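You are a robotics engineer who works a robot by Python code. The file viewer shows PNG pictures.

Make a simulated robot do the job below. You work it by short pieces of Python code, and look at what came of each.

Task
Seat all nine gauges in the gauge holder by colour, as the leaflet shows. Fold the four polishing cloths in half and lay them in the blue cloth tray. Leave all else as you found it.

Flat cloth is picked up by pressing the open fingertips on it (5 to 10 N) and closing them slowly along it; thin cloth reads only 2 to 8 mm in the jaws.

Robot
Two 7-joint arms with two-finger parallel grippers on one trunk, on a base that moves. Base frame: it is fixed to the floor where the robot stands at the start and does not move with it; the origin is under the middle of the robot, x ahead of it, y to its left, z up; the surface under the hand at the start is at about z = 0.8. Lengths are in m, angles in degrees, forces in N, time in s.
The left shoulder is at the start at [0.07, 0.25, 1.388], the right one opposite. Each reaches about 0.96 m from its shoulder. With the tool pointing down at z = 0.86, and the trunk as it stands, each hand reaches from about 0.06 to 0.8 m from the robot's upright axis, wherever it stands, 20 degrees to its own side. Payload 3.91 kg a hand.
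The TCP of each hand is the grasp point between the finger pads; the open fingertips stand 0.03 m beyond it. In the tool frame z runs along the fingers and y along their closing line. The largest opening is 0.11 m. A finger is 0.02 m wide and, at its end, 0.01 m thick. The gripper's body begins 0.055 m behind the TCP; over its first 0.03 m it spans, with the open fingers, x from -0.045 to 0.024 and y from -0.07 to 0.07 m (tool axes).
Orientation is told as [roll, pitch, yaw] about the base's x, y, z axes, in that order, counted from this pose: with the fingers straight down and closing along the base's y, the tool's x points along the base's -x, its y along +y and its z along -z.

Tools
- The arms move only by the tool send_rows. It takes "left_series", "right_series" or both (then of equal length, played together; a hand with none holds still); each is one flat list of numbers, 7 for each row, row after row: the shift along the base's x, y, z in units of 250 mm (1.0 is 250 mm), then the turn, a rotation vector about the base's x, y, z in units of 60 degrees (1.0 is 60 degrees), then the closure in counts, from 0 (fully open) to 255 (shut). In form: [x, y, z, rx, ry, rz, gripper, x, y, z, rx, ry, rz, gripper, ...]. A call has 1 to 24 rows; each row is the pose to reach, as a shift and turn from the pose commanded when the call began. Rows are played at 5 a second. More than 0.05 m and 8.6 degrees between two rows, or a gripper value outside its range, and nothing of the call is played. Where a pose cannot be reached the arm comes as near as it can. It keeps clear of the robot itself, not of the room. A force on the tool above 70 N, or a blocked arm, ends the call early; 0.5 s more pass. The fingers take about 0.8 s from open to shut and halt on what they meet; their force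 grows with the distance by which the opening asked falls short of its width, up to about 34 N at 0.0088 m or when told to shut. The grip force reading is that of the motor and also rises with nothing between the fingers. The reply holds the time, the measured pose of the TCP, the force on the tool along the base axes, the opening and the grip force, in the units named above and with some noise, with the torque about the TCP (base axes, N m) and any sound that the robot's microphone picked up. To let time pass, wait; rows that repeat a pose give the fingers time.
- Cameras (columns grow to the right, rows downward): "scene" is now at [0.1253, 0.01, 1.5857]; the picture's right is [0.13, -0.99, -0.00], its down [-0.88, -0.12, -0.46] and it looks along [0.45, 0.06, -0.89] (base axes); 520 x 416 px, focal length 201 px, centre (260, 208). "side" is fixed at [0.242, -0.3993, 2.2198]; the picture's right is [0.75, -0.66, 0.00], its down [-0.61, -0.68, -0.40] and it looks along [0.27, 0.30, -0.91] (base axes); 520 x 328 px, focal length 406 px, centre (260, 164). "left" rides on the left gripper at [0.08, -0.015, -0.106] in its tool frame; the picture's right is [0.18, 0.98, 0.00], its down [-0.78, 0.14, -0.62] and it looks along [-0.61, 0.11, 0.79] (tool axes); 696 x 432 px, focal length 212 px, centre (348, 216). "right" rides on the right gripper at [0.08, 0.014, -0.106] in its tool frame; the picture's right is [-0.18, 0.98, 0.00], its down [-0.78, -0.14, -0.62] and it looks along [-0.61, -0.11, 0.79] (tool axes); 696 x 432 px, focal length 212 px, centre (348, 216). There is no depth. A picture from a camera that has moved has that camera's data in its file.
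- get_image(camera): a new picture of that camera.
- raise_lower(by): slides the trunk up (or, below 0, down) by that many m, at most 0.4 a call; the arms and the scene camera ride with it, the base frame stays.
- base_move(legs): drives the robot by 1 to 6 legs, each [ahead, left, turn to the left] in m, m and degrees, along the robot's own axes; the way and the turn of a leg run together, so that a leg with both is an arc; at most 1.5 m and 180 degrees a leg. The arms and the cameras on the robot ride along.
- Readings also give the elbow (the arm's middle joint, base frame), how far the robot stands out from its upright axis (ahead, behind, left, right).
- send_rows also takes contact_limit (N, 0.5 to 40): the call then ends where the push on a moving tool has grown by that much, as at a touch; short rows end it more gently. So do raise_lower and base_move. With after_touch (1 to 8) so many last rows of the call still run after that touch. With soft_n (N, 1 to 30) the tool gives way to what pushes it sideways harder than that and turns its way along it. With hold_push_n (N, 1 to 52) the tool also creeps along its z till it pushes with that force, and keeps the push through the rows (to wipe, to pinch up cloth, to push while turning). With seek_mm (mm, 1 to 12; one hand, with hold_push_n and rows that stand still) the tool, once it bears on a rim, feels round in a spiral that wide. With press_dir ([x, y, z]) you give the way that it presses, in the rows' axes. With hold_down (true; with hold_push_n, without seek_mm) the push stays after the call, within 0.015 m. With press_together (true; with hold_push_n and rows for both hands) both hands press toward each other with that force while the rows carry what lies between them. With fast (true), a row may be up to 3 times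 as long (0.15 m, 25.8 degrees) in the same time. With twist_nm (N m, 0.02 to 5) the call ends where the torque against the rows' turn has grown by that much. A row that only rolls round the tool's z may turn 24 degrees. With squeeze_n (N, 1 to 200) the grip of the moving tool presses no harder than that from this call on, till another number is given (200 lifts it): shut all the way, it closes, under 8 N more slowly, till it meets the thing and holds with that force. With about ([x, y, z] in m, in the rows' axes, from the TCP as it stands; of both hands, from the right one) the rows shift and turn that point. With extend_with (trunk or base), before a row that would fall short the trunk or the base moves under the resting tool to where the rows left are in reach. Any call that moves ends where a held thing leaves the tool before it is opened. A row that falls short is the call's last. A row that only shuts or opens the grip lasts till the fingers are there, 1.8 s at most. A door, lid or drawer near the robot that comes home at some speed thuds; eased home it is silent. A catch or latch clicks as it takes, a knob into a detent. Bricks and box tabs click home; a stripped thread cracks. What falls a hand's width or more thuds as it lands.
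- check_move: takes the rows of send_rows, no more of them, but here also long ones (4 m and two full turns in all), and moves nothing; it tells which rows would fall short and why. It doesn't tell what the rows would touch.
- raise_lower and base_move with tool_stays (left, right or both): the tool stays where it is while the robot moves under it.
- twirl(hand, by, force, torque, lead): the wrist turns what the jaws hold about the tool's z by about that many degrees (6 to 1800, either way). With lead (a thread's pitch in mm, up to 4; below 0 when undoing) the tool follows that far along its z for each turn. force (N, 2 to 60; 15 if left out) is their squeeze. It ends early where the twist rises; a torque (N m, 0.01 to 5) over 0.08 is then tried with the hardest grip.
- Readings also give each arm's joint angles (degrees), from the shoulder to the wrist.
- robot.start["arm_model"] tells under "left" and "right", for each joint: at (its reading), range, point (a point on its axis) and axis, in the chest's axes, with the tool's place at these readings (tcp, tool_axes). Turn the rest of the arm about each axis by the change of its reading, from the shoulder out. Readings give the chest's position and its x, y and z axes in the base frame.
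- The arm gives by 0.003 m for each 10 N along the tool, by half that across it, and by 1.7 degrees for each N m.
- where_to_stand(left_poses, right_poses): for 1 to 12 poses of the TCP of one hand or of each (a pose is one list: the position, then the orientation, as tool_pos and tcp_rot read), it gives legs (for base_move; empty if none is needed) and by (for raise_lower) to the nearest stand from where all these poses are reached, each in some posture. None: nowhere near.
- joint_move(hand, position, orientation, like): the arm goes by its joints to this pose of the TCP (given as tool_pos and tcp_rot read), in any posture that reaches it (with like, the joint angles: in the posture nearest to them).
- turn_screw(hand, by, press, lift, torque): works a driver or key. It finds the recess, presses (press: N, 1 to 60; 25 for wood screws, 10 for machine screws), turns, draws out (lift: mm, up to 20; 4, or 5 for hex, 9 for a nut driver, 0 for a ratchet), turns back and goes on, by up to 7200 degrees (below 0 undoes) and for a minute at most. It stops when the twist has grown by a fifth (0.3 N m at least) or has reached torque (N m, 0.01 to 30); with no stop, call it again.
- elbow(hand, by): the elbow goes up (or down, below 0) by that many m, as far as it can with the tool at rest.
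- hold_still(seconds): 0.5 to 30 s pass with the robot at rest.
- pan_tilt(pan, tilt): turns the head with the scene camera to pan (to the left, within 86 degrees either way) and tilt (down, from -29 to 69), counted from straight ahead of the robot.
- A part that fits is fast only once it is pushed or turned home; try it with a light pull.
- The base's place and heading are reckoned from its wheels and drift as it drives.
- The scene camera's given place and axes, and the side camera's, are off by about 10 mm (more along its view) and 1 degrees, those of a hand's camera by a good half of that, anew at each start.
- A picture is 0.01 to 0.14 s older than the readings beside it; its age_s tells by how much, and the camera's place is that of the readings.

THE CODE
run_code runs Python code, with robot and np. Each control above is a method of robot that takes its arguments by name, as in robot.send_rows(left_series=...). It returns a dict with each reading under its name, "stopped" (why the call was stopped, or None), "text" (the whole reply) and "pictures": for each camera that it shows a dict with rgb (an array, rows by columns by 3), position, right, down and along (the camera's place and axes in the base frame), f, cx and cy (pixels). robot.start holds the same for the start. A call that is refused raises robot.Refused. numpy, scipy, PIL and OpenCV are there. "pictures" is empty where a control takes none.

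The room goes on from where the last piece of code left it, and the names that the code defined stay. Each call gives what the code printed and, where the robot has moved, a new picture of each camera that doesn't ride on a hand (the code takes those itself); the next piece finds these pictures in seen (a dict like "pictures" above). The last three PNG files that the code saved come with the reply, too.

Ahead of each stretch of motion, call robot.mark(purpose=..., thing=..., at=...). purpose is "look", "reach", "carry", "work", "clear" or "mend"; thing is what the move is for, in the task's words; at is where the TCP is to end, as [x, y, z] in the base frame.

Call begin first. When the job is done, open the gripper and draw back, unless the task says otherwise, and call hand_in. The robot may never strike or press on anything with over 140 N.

Request:
begin()

```text
The code runs in /workdir/runs/start0.
time: 0.0
left_tool_pos: [0.5195, 0.2434, 1.0498]
left_tcp_rot: [-0.1, 0.1, 0.2]
left_wrist_force: [0.0, 0.0, 0.0]
left_torque: [0.0, 0.0, 0.0]
left_finger_gap: 0.11
left_grip_force: 0.0
left_joint angles: [44.0, 45.7, -54.0, 111.2, 61.4, -99.9, 53.1]
left_elbow: [0.281, 0.525, 1.1871]
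right_tool_pos: [0.4787, -0.151, 1.0099]
right_tcp_rot: [0.3, -0.4, -0.2]
right_wrist_force: [0.0, 0.0, 0.0]
right_torque: [0.0, 0.0, 0.0]
right_finger_gap: 0.11
right_grip_force: 0.0
right_joint angles: [41.1, 36.3, -60.4, 113.8, -126.7, 100.3, -116.3]
right_elbow: [0.296, -0.4731, 1.144]
trunk travel left (down, up): [-0.823, 0.117]
robot x, y, heading: [0.0002, -0.0004, -0.3]
stands out: [0.57, 0.29, 0.61, 0.55]
chest position: [0.0048, 0.0005, 1.3879]
chest axes: [[1.0, 0.0, -0.0034], [0.0, 1.0, -0.0003], [0.0034, 0.0003, 1.0]]
head pan, tilt: [7.7, 62.6]
at 0 s; pictures: scene, side
```

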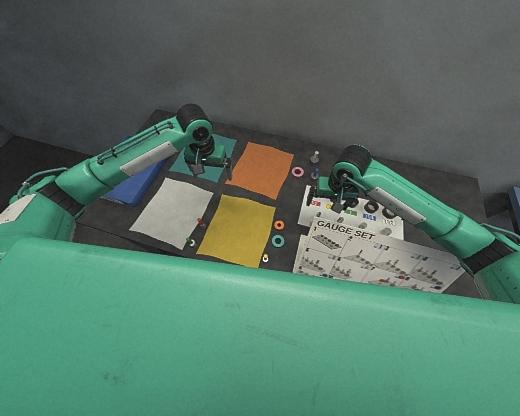

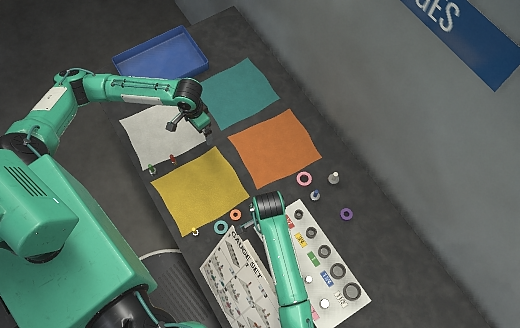

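```python
from PIL import Image
import os
print(os.getcwd())
def save(p,name,s=2):
    im=Image.fromarray(np.asarray(p['rgb']).astype(np.uint8)); im=im.resize((im.width*s,im.height*s),Image.LANCZOS); im.save(name)
P={}
for c in ['scene','side','left','right']:
    r=robot.get_image(camera=c)
    P[c]=r['pictures'][c]
    print(c,{k:v for k,v in P[c].items() if k!='rgb'})
save(P['left'],'l.png');save(P['right'],'r.png');save(P['side'],'s.png',3)
print(robot.start.keys()); print(robot.start['arm_model'])
```

```text
/workdir/runs/start0
scene {'position': array([0.1253, 0.01  , 1.5857]), 'right': array([ 1.345e-01, -9.909e-01, -2.000e-04]), 'down': array([-0.8815, -0.1196, -0.4568]), 'along': array([ 0.4527,  0.0616, -0.8896]), 'f': 201.0, 'cx': 260.0, 'cy': 208.0, 'age_s': 0.027}
side {'position': array([ 0.242 , -0.3993,  2.2198]), 'right': array([ 0.7488, -0.6628,  0.    ]), 'down': array([-0.6061, -0.6847, -0.4048]), 'along': array([ 0.2683,  0.3031, -0.9144]), 'f': 405.6, 'cx': 260.0, 'cy': 164.0, 'age_s': 0.029}
left {'position': array([0.4397, 0.2283, 1.1555]), 'right': array([-0.1814,  0.9834, -0.0019]), 'down': array([0.7763, 0.1444, 0.6135]), 'along': array([ 0.6036,  0.1098, -0.7897]), 'f': 211.7, 'cx': 348.0, 'cy': 216.0, 'age_s': 0.016}
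right {'position': array([ 0.398 , -0.1378,  1.1157]), 'right': array([0.1817, 0.9834, 0.0057]), 'down': array([ 0.7706, -0.146 ,  0.6204]), 'along': array([ 0.6109, -0.1083, -0.7842]), 'f': 211.7, 'cx': 348.0, 'cy': 216.0, 'age_s': 0.032}
dict_keys(['stopped', 'text', 'time', 'left_tool_pos', 'left_tcp_rot', 'left_wrist_force', 'left_torque', 'left_finger_gap', 'left_grip_force', 'left_joint angles', 'left_elbow', 'right_tool_pos', 'right_tcp_rot', 'right_wrist_force', 'right_torque', 'right_finger_gap', 'right_grip_force', 'right_joint angles', 'right_elbow', 'trunk travel left (down, up)', 'robot x, y, heading', 'stands out', 'chest position', 'chest axes', 'head pan, tilt', 'pictures', 'arm_model'])
{'left': {'at': [44.0, 45.67, -54.0, 111.15, 61.37, -99.86, 53.09], 'range': [[-66.0, 170.0], [-23.0, 147.0], [-147.0, 147.0], [2.0, 144.0], [-164.0, 164.0], [-115.0, 115.0], [-172.0, 172.0]], 'point': [[0.0652, 0.174, 0.0006], [0.0652, 0.2496, 0.0006], [0.1237, 0.3354, -0.0595], [0.2766, 0.5244, -0.1998], [0.3619, 0.4407, -0.1883], [0.5112, 0.2431, -0.1441], [0.5115, 0.243, -0.1991]], 'axis': [[0.0, -1.0, -0.0003], [0.7169, -0.0002, 0.6972], [-0.4872, -0.7154, 0.5008], [-0.2868, -0.4105, -0.8656], [-0.5935, 0.7854, -0.1759], [-0.7975, -0.6033, -0.0032], [-0.0054, 0.0018, 1.0]], 'slides': [False, False, False, False, False, False, False], 'tcp': [0.5123, 0.2428, -0.3341], 'tool_axes': [[-1.0, -0.0034, -0.0054], [-0.0034, 1.0, -0.0018], [0.0054, -0.0018, -1.0]]}, 'right': {'at': [41.09, 36.27, -60.38, 113.79, -126.74, 100.3, -116.26], 'range': [[-66.0, 170.0], [-23.0, 147.0], [-147.0, 147.0], [2.0, 144.0], [-164.0, 164.0], [-115.0, 115.0], [-172.0, 172.0]], 'point': [[0.0652, -0.1748, 0.0005], [0.0652, -0.2504, 0.0005], [0.1291, -0.3214, -0.0722], [0.2922, -0.473, -0.2431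], [0.3593, -0.3739, -0.2323], [0.4689, -0.1526, -0.1846], [0.4697, -0.1523, -0.2396]], 'axis': [[0.0, -1.0, -0.0003], [-0.7515, 0.0002, -0.6598], [0.5319, -0.5914, -0.606], [0.4604, -0.3987, 0.7932], [0.4357, 0.8799, 0.1894], [-0.8952, 0.4456, -0.0106], [0.0144, 0.005, -0.9999]], 'slides': [False, False, False, False, False, False, False], 'tcp': [0.4716, -0.1516, -0.3746], 'tool_axes': [[-0.9999, 0.0035, -0.0143], [0.0034, 1.0, 0.005], [0.0144, 0.005, -0.9999]]}}
at 0 s; pictures: l.png, r.png, s.png
```

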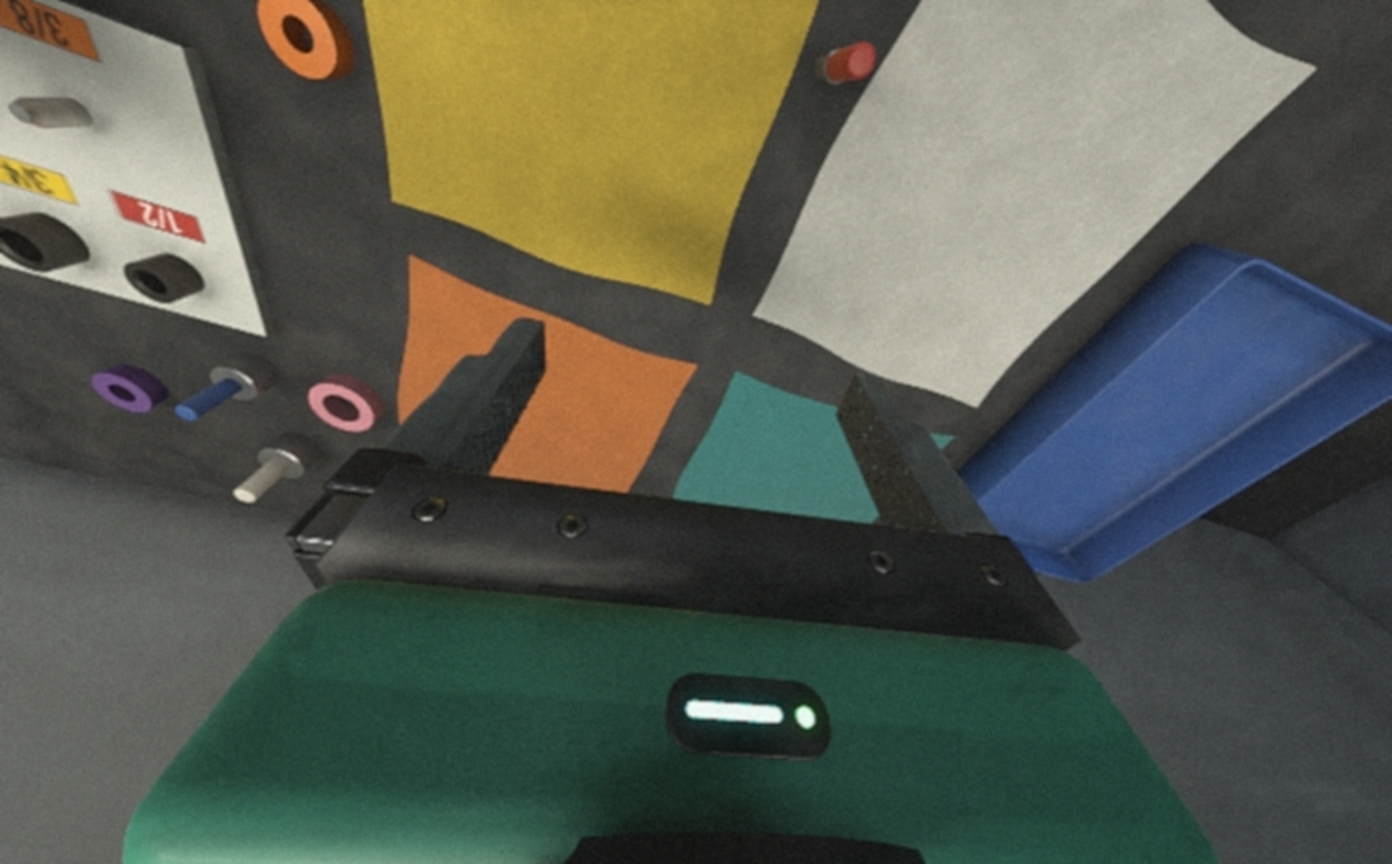

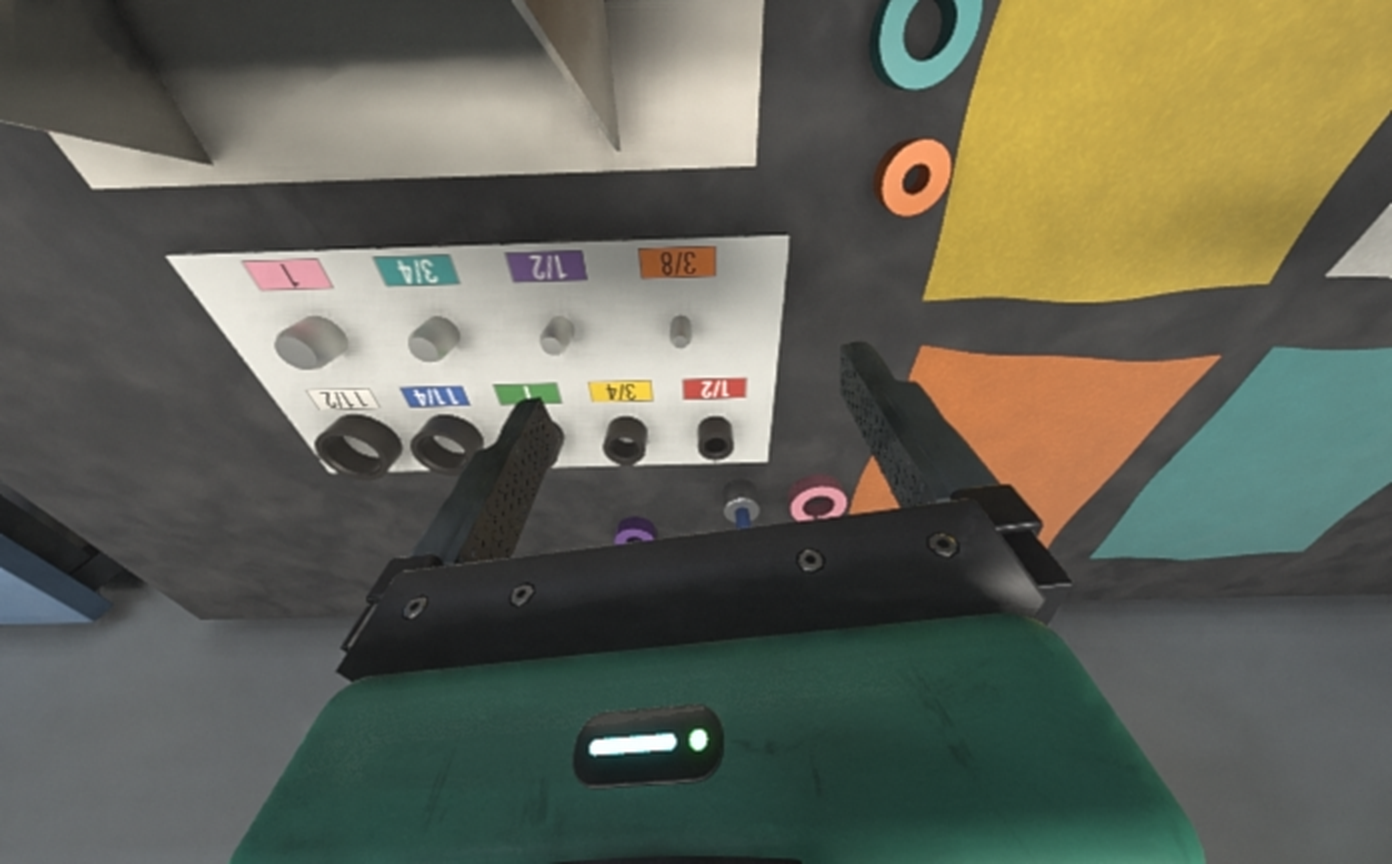

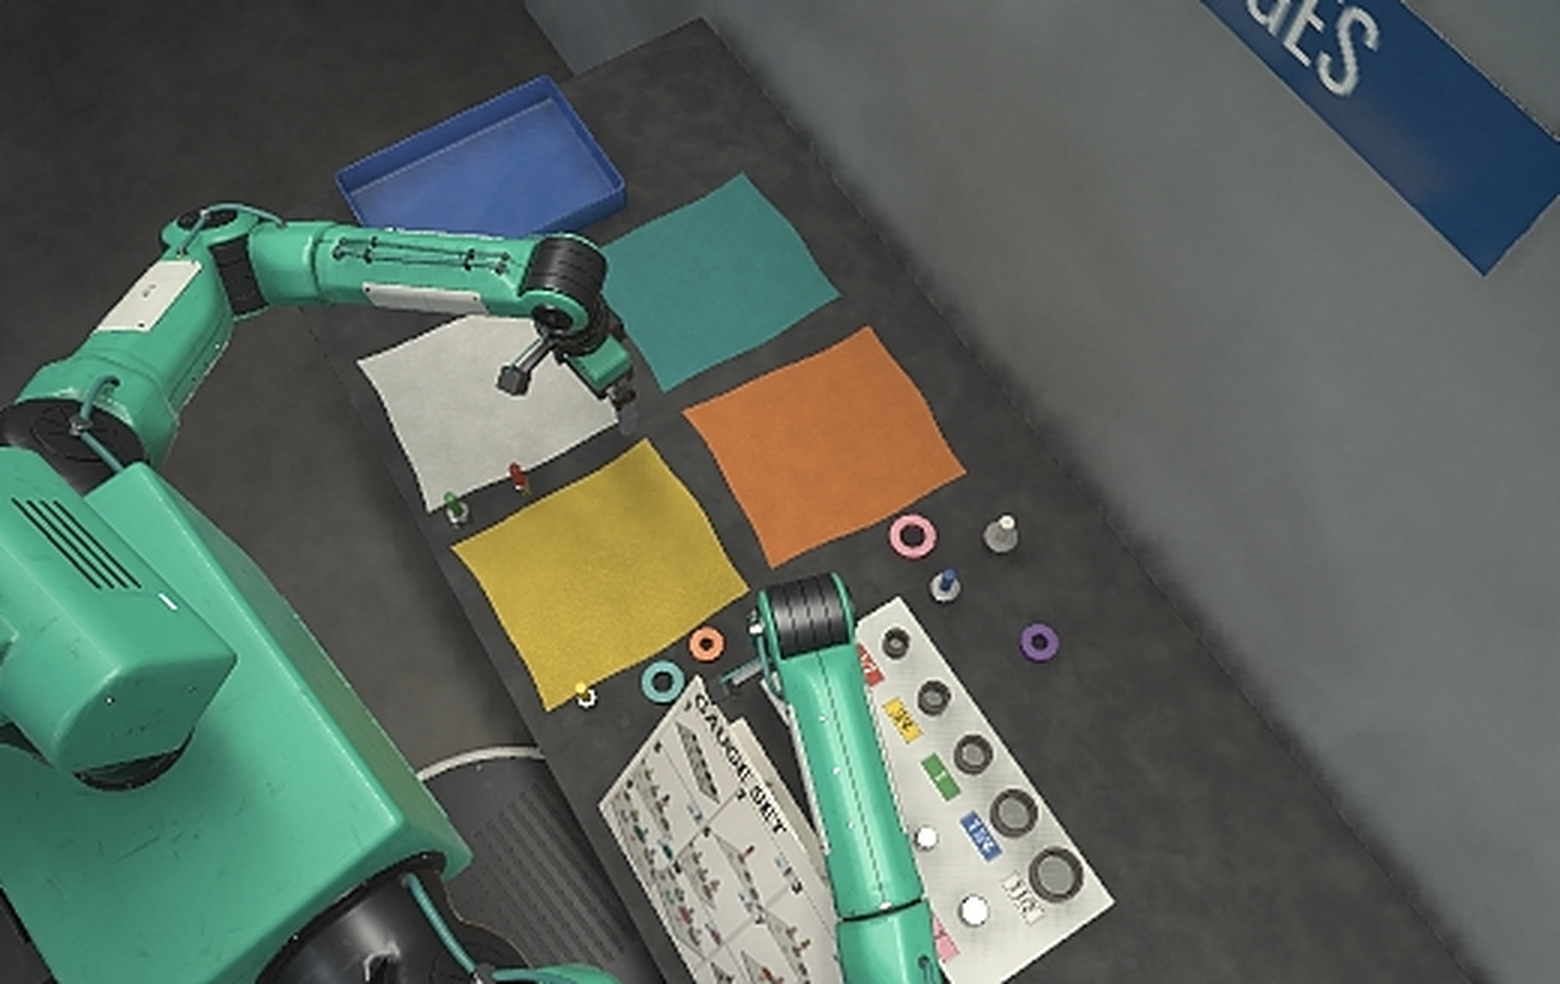

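```python
def grab(c,n=6):
    ims=[];p=None
    for i in range(n):
        p=robot.get_image(camera=c)['pictures'][c]; ims.append(np.asarray(p['rgb']).astype(float))
    p=dict(p); p['rgb']=np.mean(ims,0)
    return p
def crop(p,box,name,s=6):
    im=Image.fromarray(np.clip(np.asarray(p['rgb']),0,255).astype(np.uint8)).crop(box); im=im.resize((im.width*s,im.height*s),Image.BICUBIC); im.save(name)
for c in ['scene','side','left','right']: P[c]=grab(c,8)
P0=dict(P)
crop(P['scene'],(280,200,470,300),'a.png',8)
crop(P['side'],(190,215,300,328),'b.png',10)
crop(P['scene'],(80,100,420,290),'c.png',4)
print(robot.get_image(camera='scene')['time'] if 'time' in r else r.keys())
```

```text
dict_keys(['stopped', 'text', 'taken', 'pictures'])
at 0 s; pictures: a.png, b.png, c.png
```

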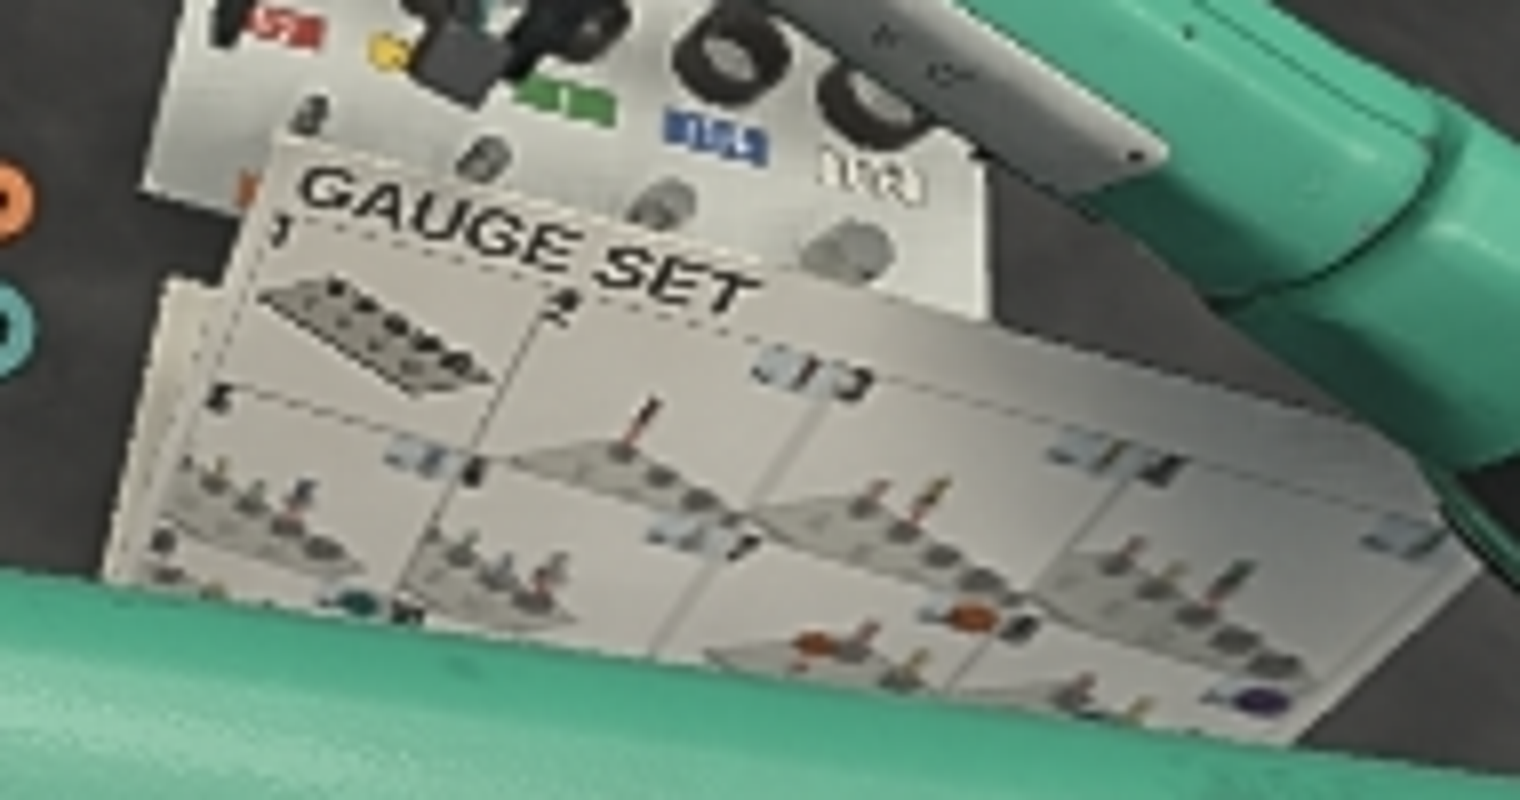

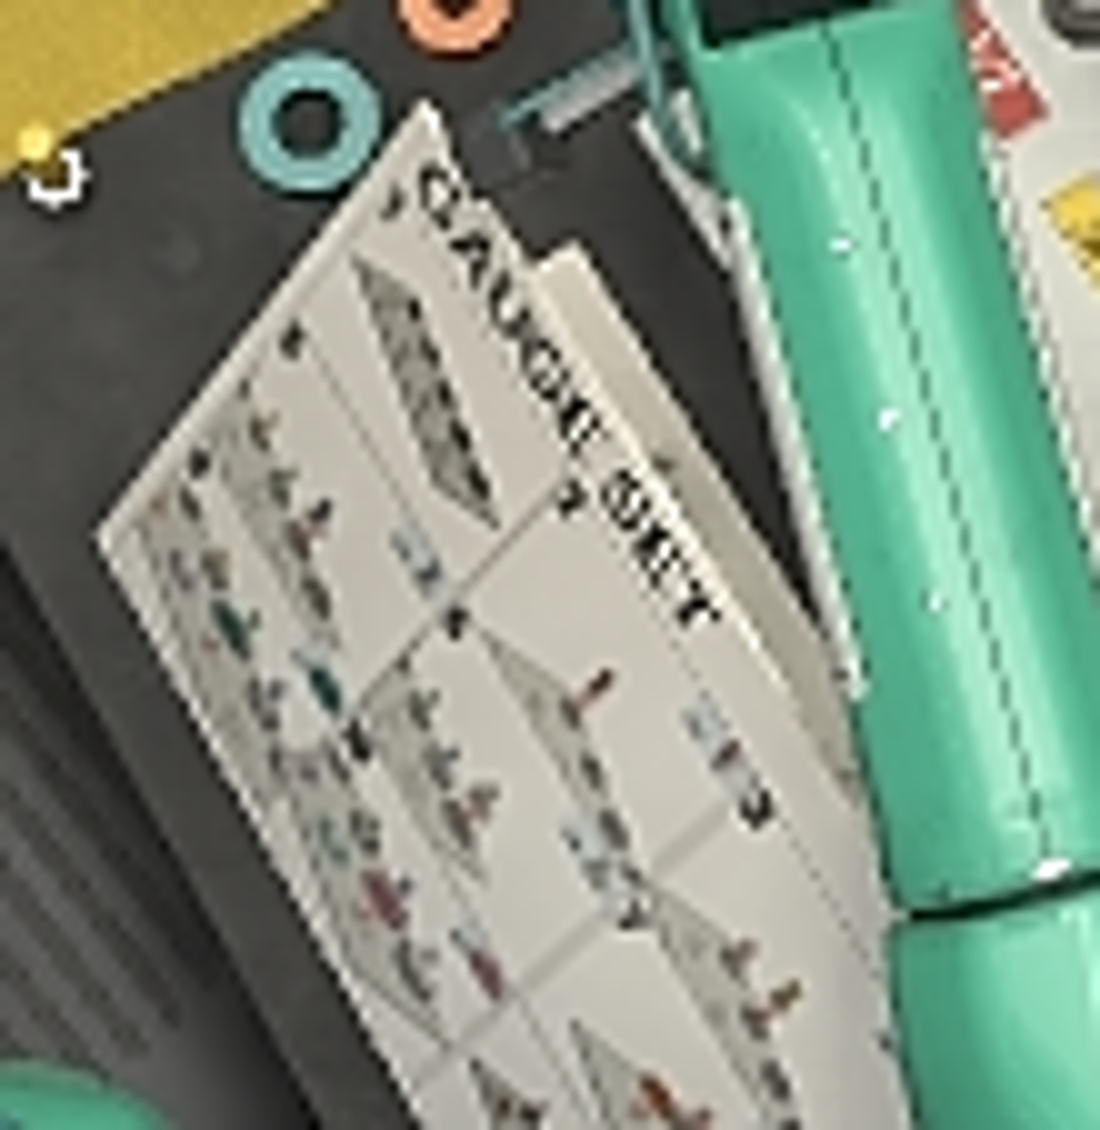

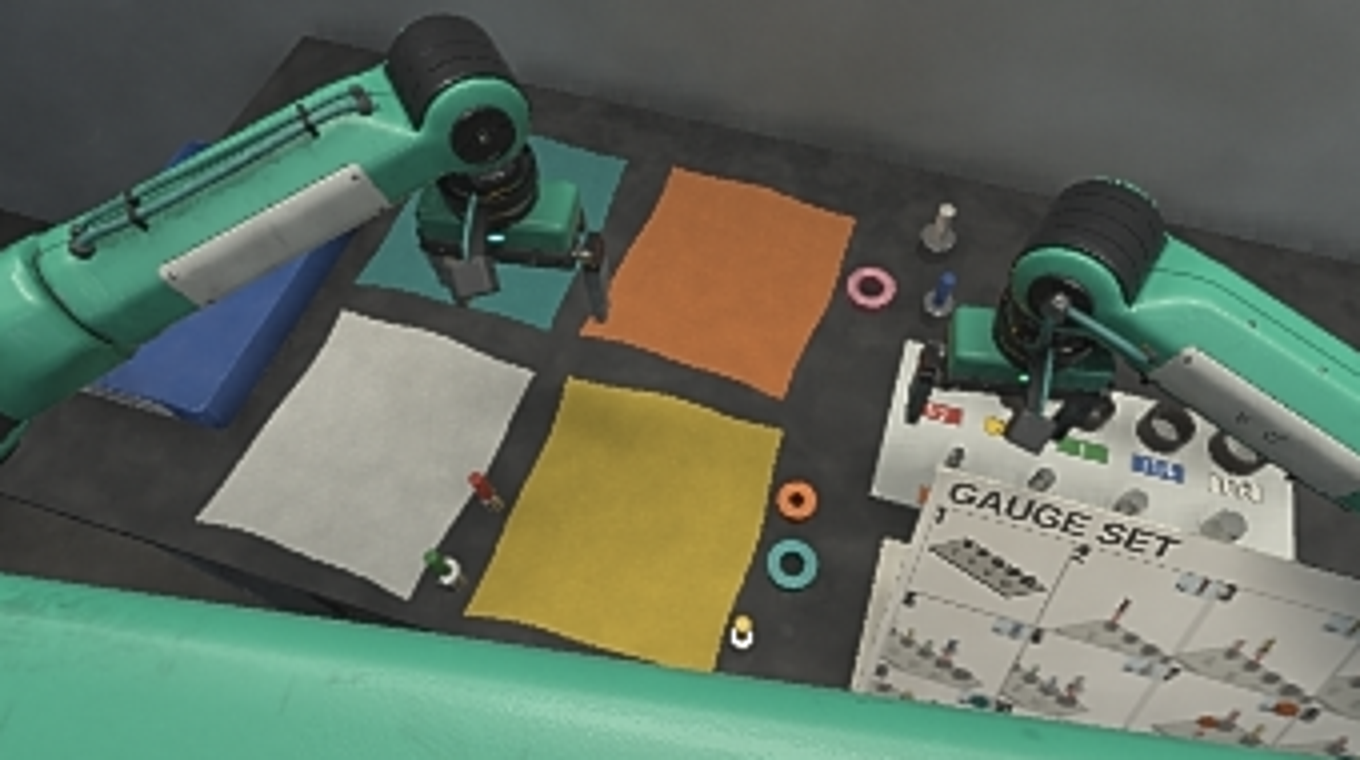

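```python
import cv2
from scipy.spatial.transform import Rotation as Rot
def ray(p,u,v):
    d=np.array(p['along'])+np.array(p['right'])*(u-p['cx'])/p['f']+np.array(p['down'])*(v-p['cy'])/p['f']
    return np.array(p['position']),d/np.linalg.norm(d)
def onz(p,u,v,z):
    o,d=ray(p,u,v); return o+d*(z-o[2])/d[2]
def proj(p,X):
    d=np.array(X)-np.array(p['position']); z=d@np.array(p['along'])
    return np.stack([p['cx']+p['f']*(d@np.array(p['right']))/z,p['cy']+p['f']*(d@np.array(p['down']))/z],-1)
def tri(obs):
    A=np.zeros((3,3));b=np.zeros(3)
    for p,u,v in obs:
        o,d=ray(p,u,v);M=np.eye(3)-np.outer(d,d);A+=M;b+=M@o
    X=np.linalg.solve(A,b)
    return X,[np.round(proj(p,X)-[u,v],1) for p,u,v in obs]
def ortho(p,z,x0,x1,y0,y1,res=0.001,grid=0.05,name=None):
    # image: up=+x, left=+y
    xs=np.arange(x1,x0,-res);ys=np.arange(y1,y0,-res)
    X,Y=np.meshgrid(xs,ys,indexing='ij');W=np.stack([X,Y,np.full_like(X,z)],-1)
    uv=proj(p,W).astype(np.float32)-0.5
    dep=(W-np.array(p['position']))@np.array(p['along']); uv[dep<0.01]=-100
    im=cv2.remap(np.clip(p['rgb'],0,255).astype(np.uint8),uv[...,0],uv[...,1],cv2.INTER_CUBIC)
    if grid:
        ov=im.copy()
        for x in np.arange(np.ceil(x0/grid)*grid,x1,grid):
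            r=int(round((x1-x)/res));cv2.line(ov,(0,r),(im.shape[1],r),(0,255,255),1);cv2.putText(im,'%.2f'%x,(2,r-2),0,0.4,(255,255,0),1);cv2.putText(ov,'%.2f'%x,(2,r-2),0,0.4,(255,255,0),1)
        for y in np.arange(np.ceil(y0/grid)*grid,y1,grid):
            c=int(round((y1-y)/res));cv2.line(ov,(c,0),(c,im.shape[0]),(0,255,255),1);cv2.putText(im,'%.2f'%y,(c+2,12),0,0.4,(255,255,0),1);cv2.putText(ov,'%.2f'%y,(c+2,12),0,0.4,(255,255,0),1)
        im=cv2.addWeighted(im,0.75,ov,0.25,0)
    if name: Image.fromarray(im).save(name)
    return im
L,R,S,C=P['left'],P['right'],P['side'],P['scene']
for n,obs in {'yel far-right':[(L,392/2,201/2),(R,923/2,300/2),(S,750/3,589/3),(C,80+782/4,100+431/4)],
 'yel far-left':[(L,711/2,304/2),(R,1270/2,284/2),(S,647/3,438/3),(C,80+568/4,100+377/4)],
 'org near-right':[(L,411/2,255/2),(R,920/2,346/2),(S,772/3,568/3),(C,80+783/4,100+398/4)],
 'org near-left':[(L,697/2,365/2),(R,1221/2,356/2),(S,683/3,411/3),(C,80+580/4,100+333/4)],
 'teal near-right':[(L,736/2,372/2),(R,1273/2,348/2),(S,667/3,392/3),(C,80+550/4,100+329/4)],
 'holder far-left':[(L,265/2,336/2),(R,769/2,462/2),(S,899/3,597/3)],
 'holder near-left':[(L,184/2,47/2),(R,789/2,236/2),(C,80+871/4,100+494/4)],
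 'orange ring':[(L,298/2,35/2),(R,915/2,177/2),(S,706/3,644/3),(C,80+797/4,100+499/4)],
 'pink ring':[(L,341/2,405/2),(R,818/2,505/2),(S,912/3,536/3),(C,80+871/4,100+287/4)],
 }.items():
    print(n,tri(obs),tri(obs[:2])[0])
ortho(S,0.8,0.15,0.95,-0.65,0.85,0.001,name='a.png')
ortho(C,0.8,0.15,0.95,-0.65,0.85,0.001,name='b.png');
```

```text
yel far-right (array([0.54386146, 0.00452652, 0.79395603]), [array([-3.8,  2.2]), array([-6.6, -4.1]), array([-1.2, -0.7]), array([-1.6, -1.2])]) [0.54350018 0.01257763 0.80019909]
yel far-left (array([0.57642119, 0.25335546, 0.80071418]), [array([-7.2,  1.5]), array([-6.7, -3.6]), array([-2.3, -1.2]), array([-1.5, -1.2])]) [0.57732147 0.26412958 0.80166966]
org near-right (array([0.58410056, 0.00798783, 0.79322106]), [array([-4.4,  2.4]), array([-6.2, -4. ]), array([-1., -1.]), array([-1.7, -0.8])]) [0.58325454 0.01634117 0.79862535]
org near-left (array([0.63738524, 0.25290625, 0.79963545]), [array([-6.3,  1.3]), array([-6.2, -3.3]), array([-2.1, -1.2]), array([-1.5, -1. ])]) [0.63841569 0.26325236 0.80056911]
teal near-right (array([0.63743834, 0.28922788, 0.80108247]), [array([-7.1,  1.2]), array([-6.6, -2.6]), array([-2.7, -1.1]), array([-1.6, -1.1])]) [0.63864207 0.30161987 0.80050502]
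holder far-left (array([ 0.67561299, -0.12387267,  0.80793524]), [array([-1.9,  2.7]), array([-4.2, -4.2]), array([-1. , -2.3])]) [ 0.67189328 -0.11617638  0.81563922]
holder near-left (array([ 0.47502336, -0.09365521,  0.80416374]), [array([-3.1,  4. ]), array([-5.4, -5.7]), array([-2.2, -1. ])]) [ 0.47606699 -0.08661744  0.80823901]
orange ring (array([ 0.45564222, -0.01835806,  0.8102034 ]), [array([-4.1,  3.5]), array([-7.5, -3.9]), array([-1. , -0.6]), array([-1.8, -0.8])]) [ 0.4559143  -0.01020703  0.8149668 ]
pink ring (array([ 0.73911815, -0.08102857,  0.81294904]), [array([-4.1,  2.1]), array([-5.1, -4.4]), array([-0.9, -1.2]), array([-1.5, -0.9])]) [ 0.73591277 -0.0718498   0.81950743]
at 0 s; pictures: a.png, b.png
```

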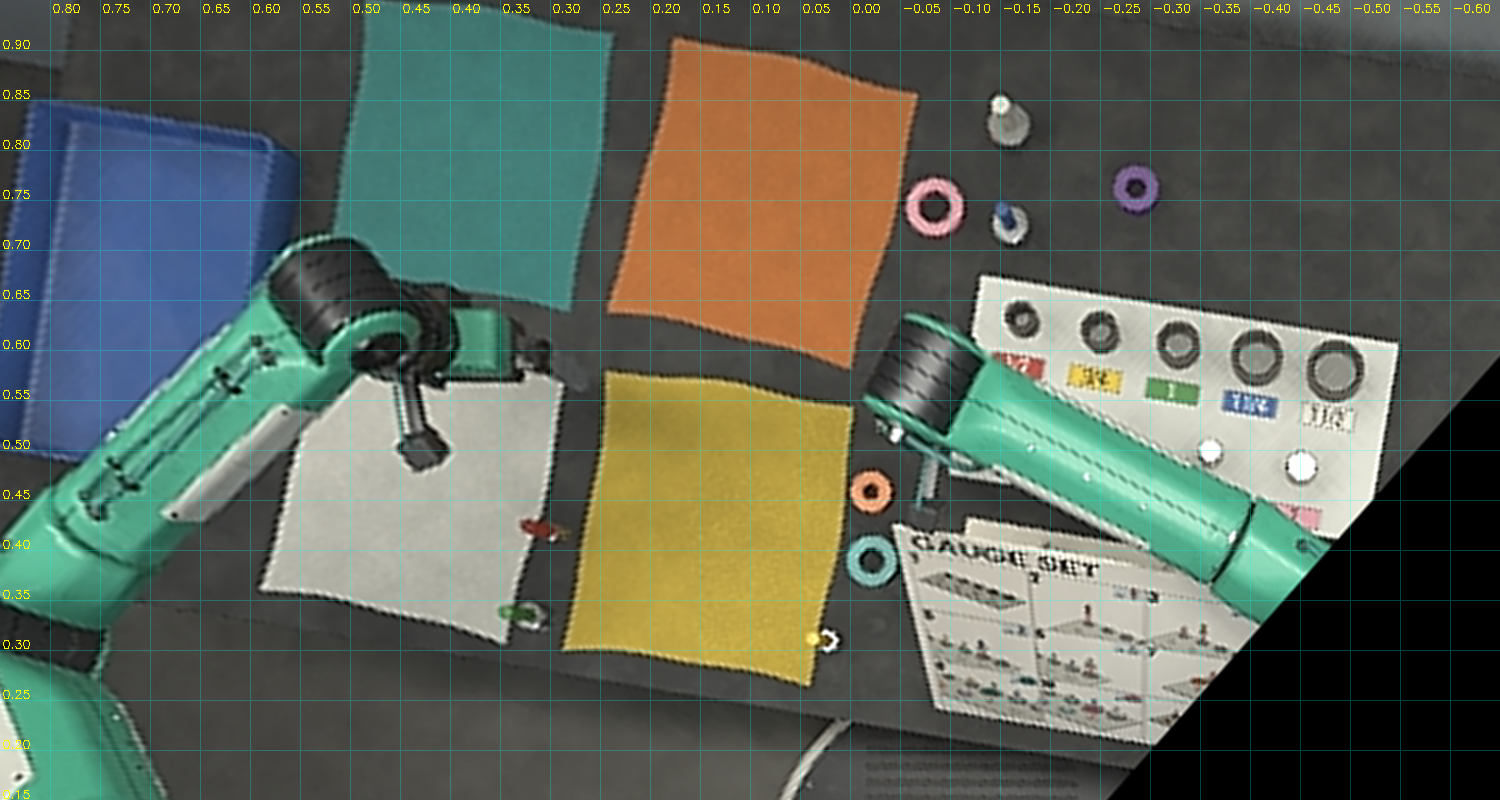

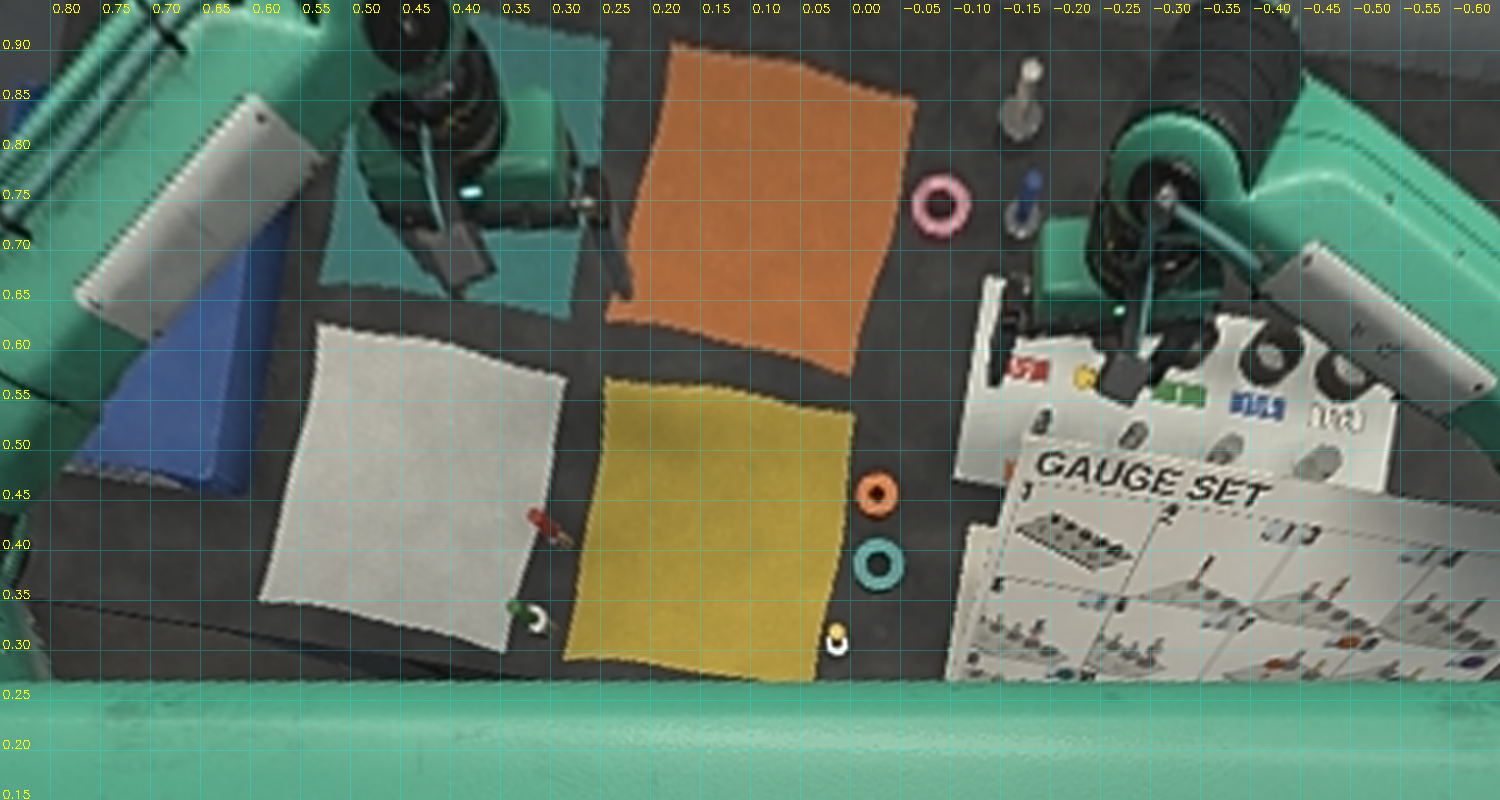

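```python
print('leaflet TL',tri([(S,190+425/10,215+100/10),(C,280+277/8,200+133/8)]))
print('leaflet BL',onz(S,190+98/10,215+540/10,0.805))
print('base far-left',tri([(S,190+578/10,215+242/10),(C,280+165/8,200+280/8),(R,756/2,165/2)]))
crop(L,(0,0,230,270),'a.png',5)
crop(R,(70,100,440,290),'b.png',4)
crop(L,(380,0,480,60),'c.png',10)
```

```text
leaflet TL (array([ 0.38902262, -0.11070132,  1.06141789]), [array([-0.3,  1.3]), array([-0.7, -1.2])])
leaflet BL [ 0.24235669 -0.08804469  0.805     ]
base far-left (array([ 0.4342225 , -0.11311341,  0.78991207]), [array([-0.6, -0.5]), array([-1.5, -1.7]), array([-7.7, -3.4])])
at 0 s; pictures: a.png, b.png, c.png
```

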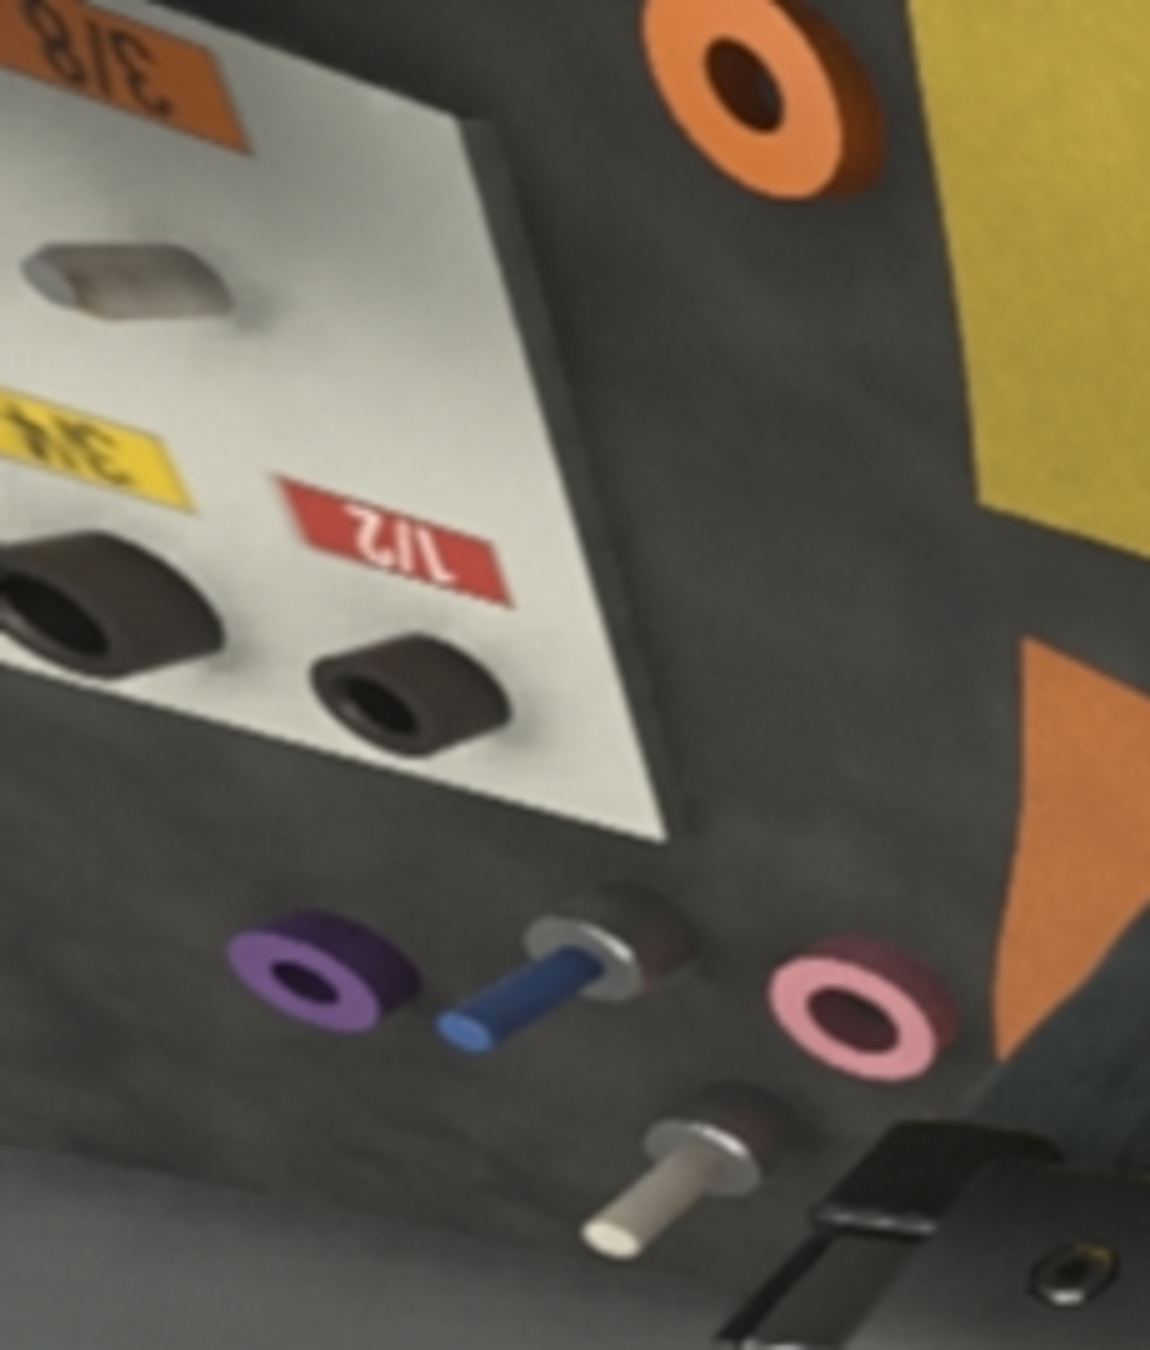

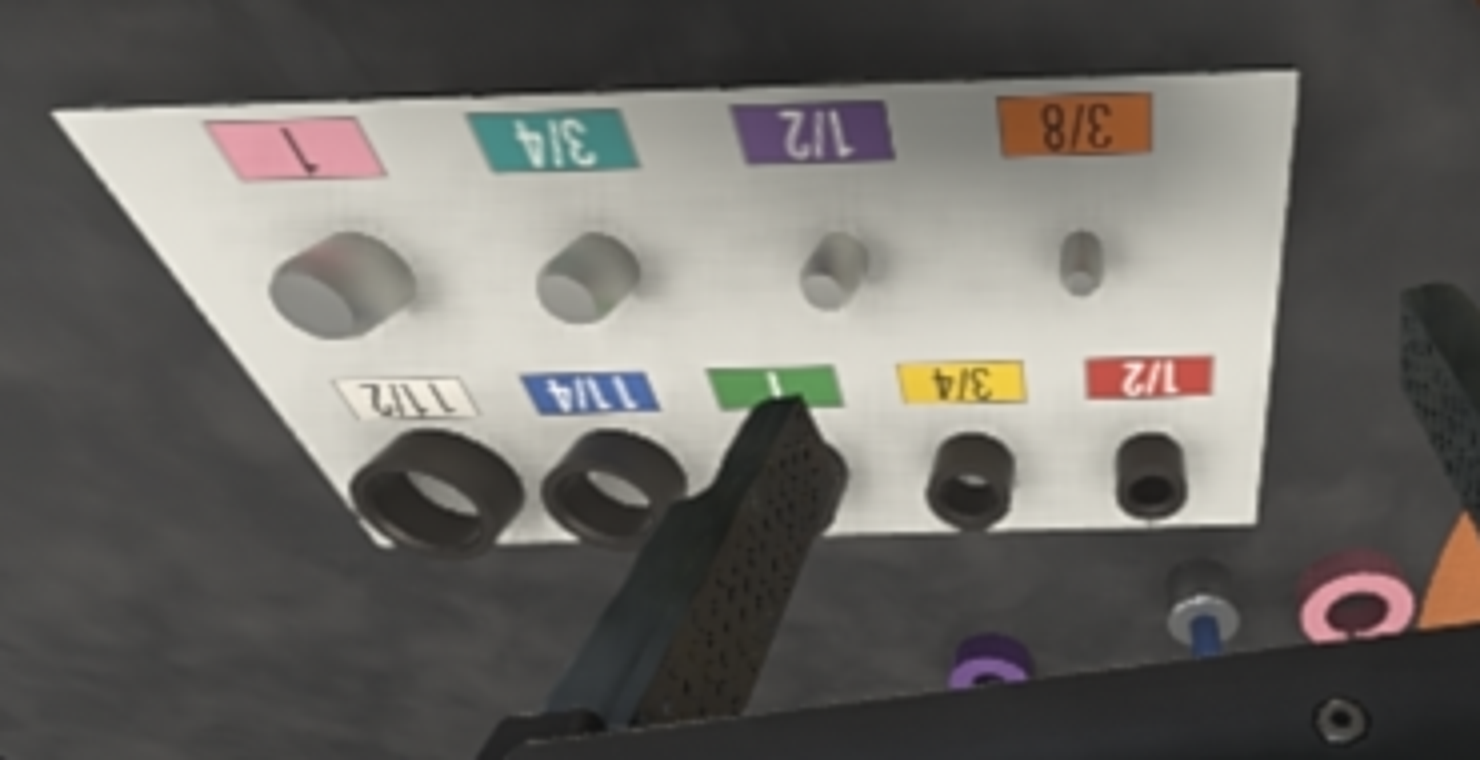

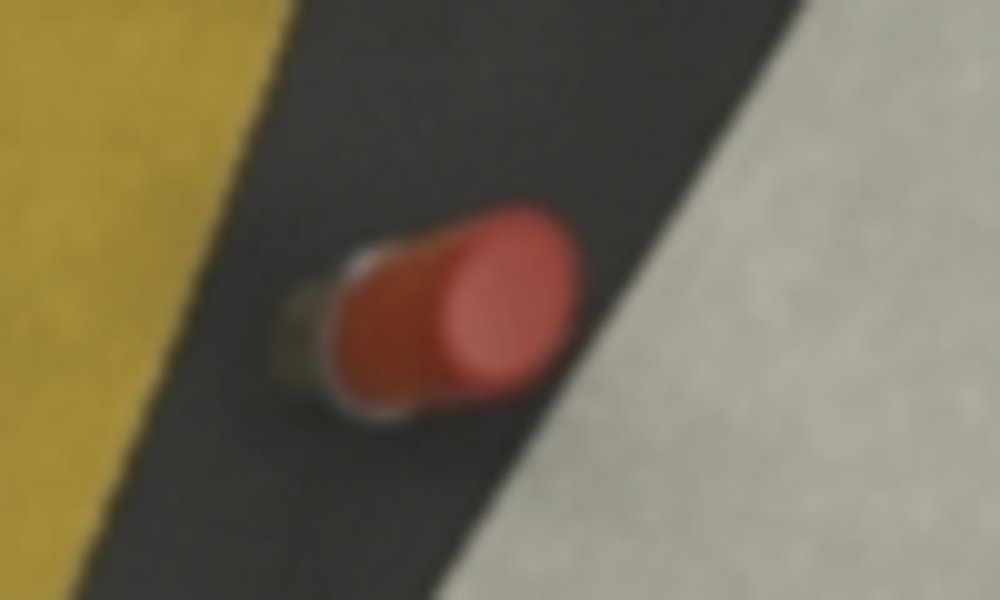

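```python
def cropg(p,box,name,s=6,g=0.6):
    q=dict(p);q['rgb']=255*(np.clip(p['rgb'],0,255)/255.)**g; crop(q,box,name,s)
cropg(S,(0,60,300,328),'a.png',5)
cropg(C,(0,80,520,320),'b.png',3)
for z in [0.1,0.2,0.3,0.4]:
    print(z,onz(S,420/3,780/3,z),onz(S,480/3,750/3,z),onz(S,535/3,748/3,z))
for z in [1.4,1.45,1.5]:
    print(z,onz(S,140/3,465/3,z),onz(S,403/3,822/3,z),onz(C,260,268,z))
for z in [1.1,1.2,1.3]:
    print(z,onz(S,470/3,862/3,z))
T={'red':[0.42,0.29,0.87],'green':[0.335,0.32,0.87],'yellow':[0.31,0.02,0.87],'blue':[0.725,-0.16,0.87],'white':[0.825,-0.16,0.87],'bred':[0.63,-0.17,0.89],'byel':[0.618,-0.25,0.89],'bgreen':[0.605,-0.33,0.89],'bwhite':[0.58,-0.48,0.89],'purple':[0.76,-0.285,0.835],'pinkr':[0.74,-0.08,0.835]}
for k,v in T.items():
    for h in ['left','right']:
        r=robot.where_to_stand(**{h+'_poses':[v+[0,0,0]]})
        print(k,h,r['text'].replace('\n',' | '))
```

```text
0.1 [0.03909963 0.30813645 0.1       ] [0.1469961  0.28170739 0.1       ] [0.22082387 0.22101285 0.1       ]
0.2 [0.0486713  0.27476366 0.2       ] [0.15147784 0.24958137 0.2       ] [0.22182284 0.19175005 0.2       ]
0.3 [0.05824298 0.24139087 0.3       ] [0.15595958 0.21745535 0.3       ] [0.2228218  0.16248725 0.3       ]
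0.4 [0.06781465 0.20801808 0.4       ] [0.16044132 0.18532933 0.4       ] [0.22382077 0.13322445 0.4       ]
1.4 [0.1405029  0.20454212 1.4       ] [ 0.13948229 -0.14094754  1.4       ] [0.15961168 0.01468767 1.4       ]
1.45 [0.14669326 0.1677135  1.45      ] [ 0.1457349  -0.15670458  1.45      ] [0.15037321 0.01342551 1.45      ]
1.5 [0.15288362 0.13088487 1.5       ] [ 0.1519875  -0.17246163  1.5       ] [0.14113474 0.01216335 1.5       ]
1.1 [ 0.12675949 -0.11461629  1.1       ]
1.2 [ 0.13705066 -0.14003902  1.2       ]
1.3 [ 0.14734183 -0.16546174  1.3       ]
red left legs: [] | by: 0.0
red right legs: [[0.075, 0.075, 0.0]] | by: -0.1
green left legs: [] | by: 0.0
green right legs: [[0.0, 0.075, 0.0]] | by: -0.1
yellow left legs: [] | by: 0.0
yellow right legs: [] | by: 0.0
blue left legs: [[0.15, -0.15, 0.0]] | by: -0.1
blue right legs: [[0.15, 0.0, 0.0]] | by: 0.0
white left legs: [[0.225, -0.15, 0.0], [0.0, 0.0, -15.0]] | by: 0.0
white right legs: [[0.225, 0.0, 0.0]] | by: -0.1
bred left legs: [[0.075, -0.075, 0.0], [0.0, 0.0, -15.0]] | by: 0.0
bred right legs: [] | by: -0.1
byel left legs: [[0.075, -0.075, 0.0], [0.0, 0.0, -15.0]] | by: -0.1
byel right legs: [] | by: -0.1
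bgreen left legs: [[0.075, -0.15, 0.0], [0.0, 0.0, -15.0]] | by: -0.1
bgreen right legs: [] | by: 0.0
bwhite left legs: [[0.075, -0.3, 0.0], [0.0, 0.0, -15.0]] | by: -0.1
bwhite right legs: [] | by: -0.1
purple left legs: [[0.225, -0.15, 0.0], [0.0, 0.0, -15.0]] | by: -0.1
purple right legs: [[0.15, 0.0, 0.0]] | by: -0.1
pinkr left legs: [[0.15, -0.15, 0.0]] | by: -0.1
pinkr right legs: [[0.15, 0.0, 0.0]] | by: -0.1
at 0 s; pictures: scene, side, a.png, b.png
```

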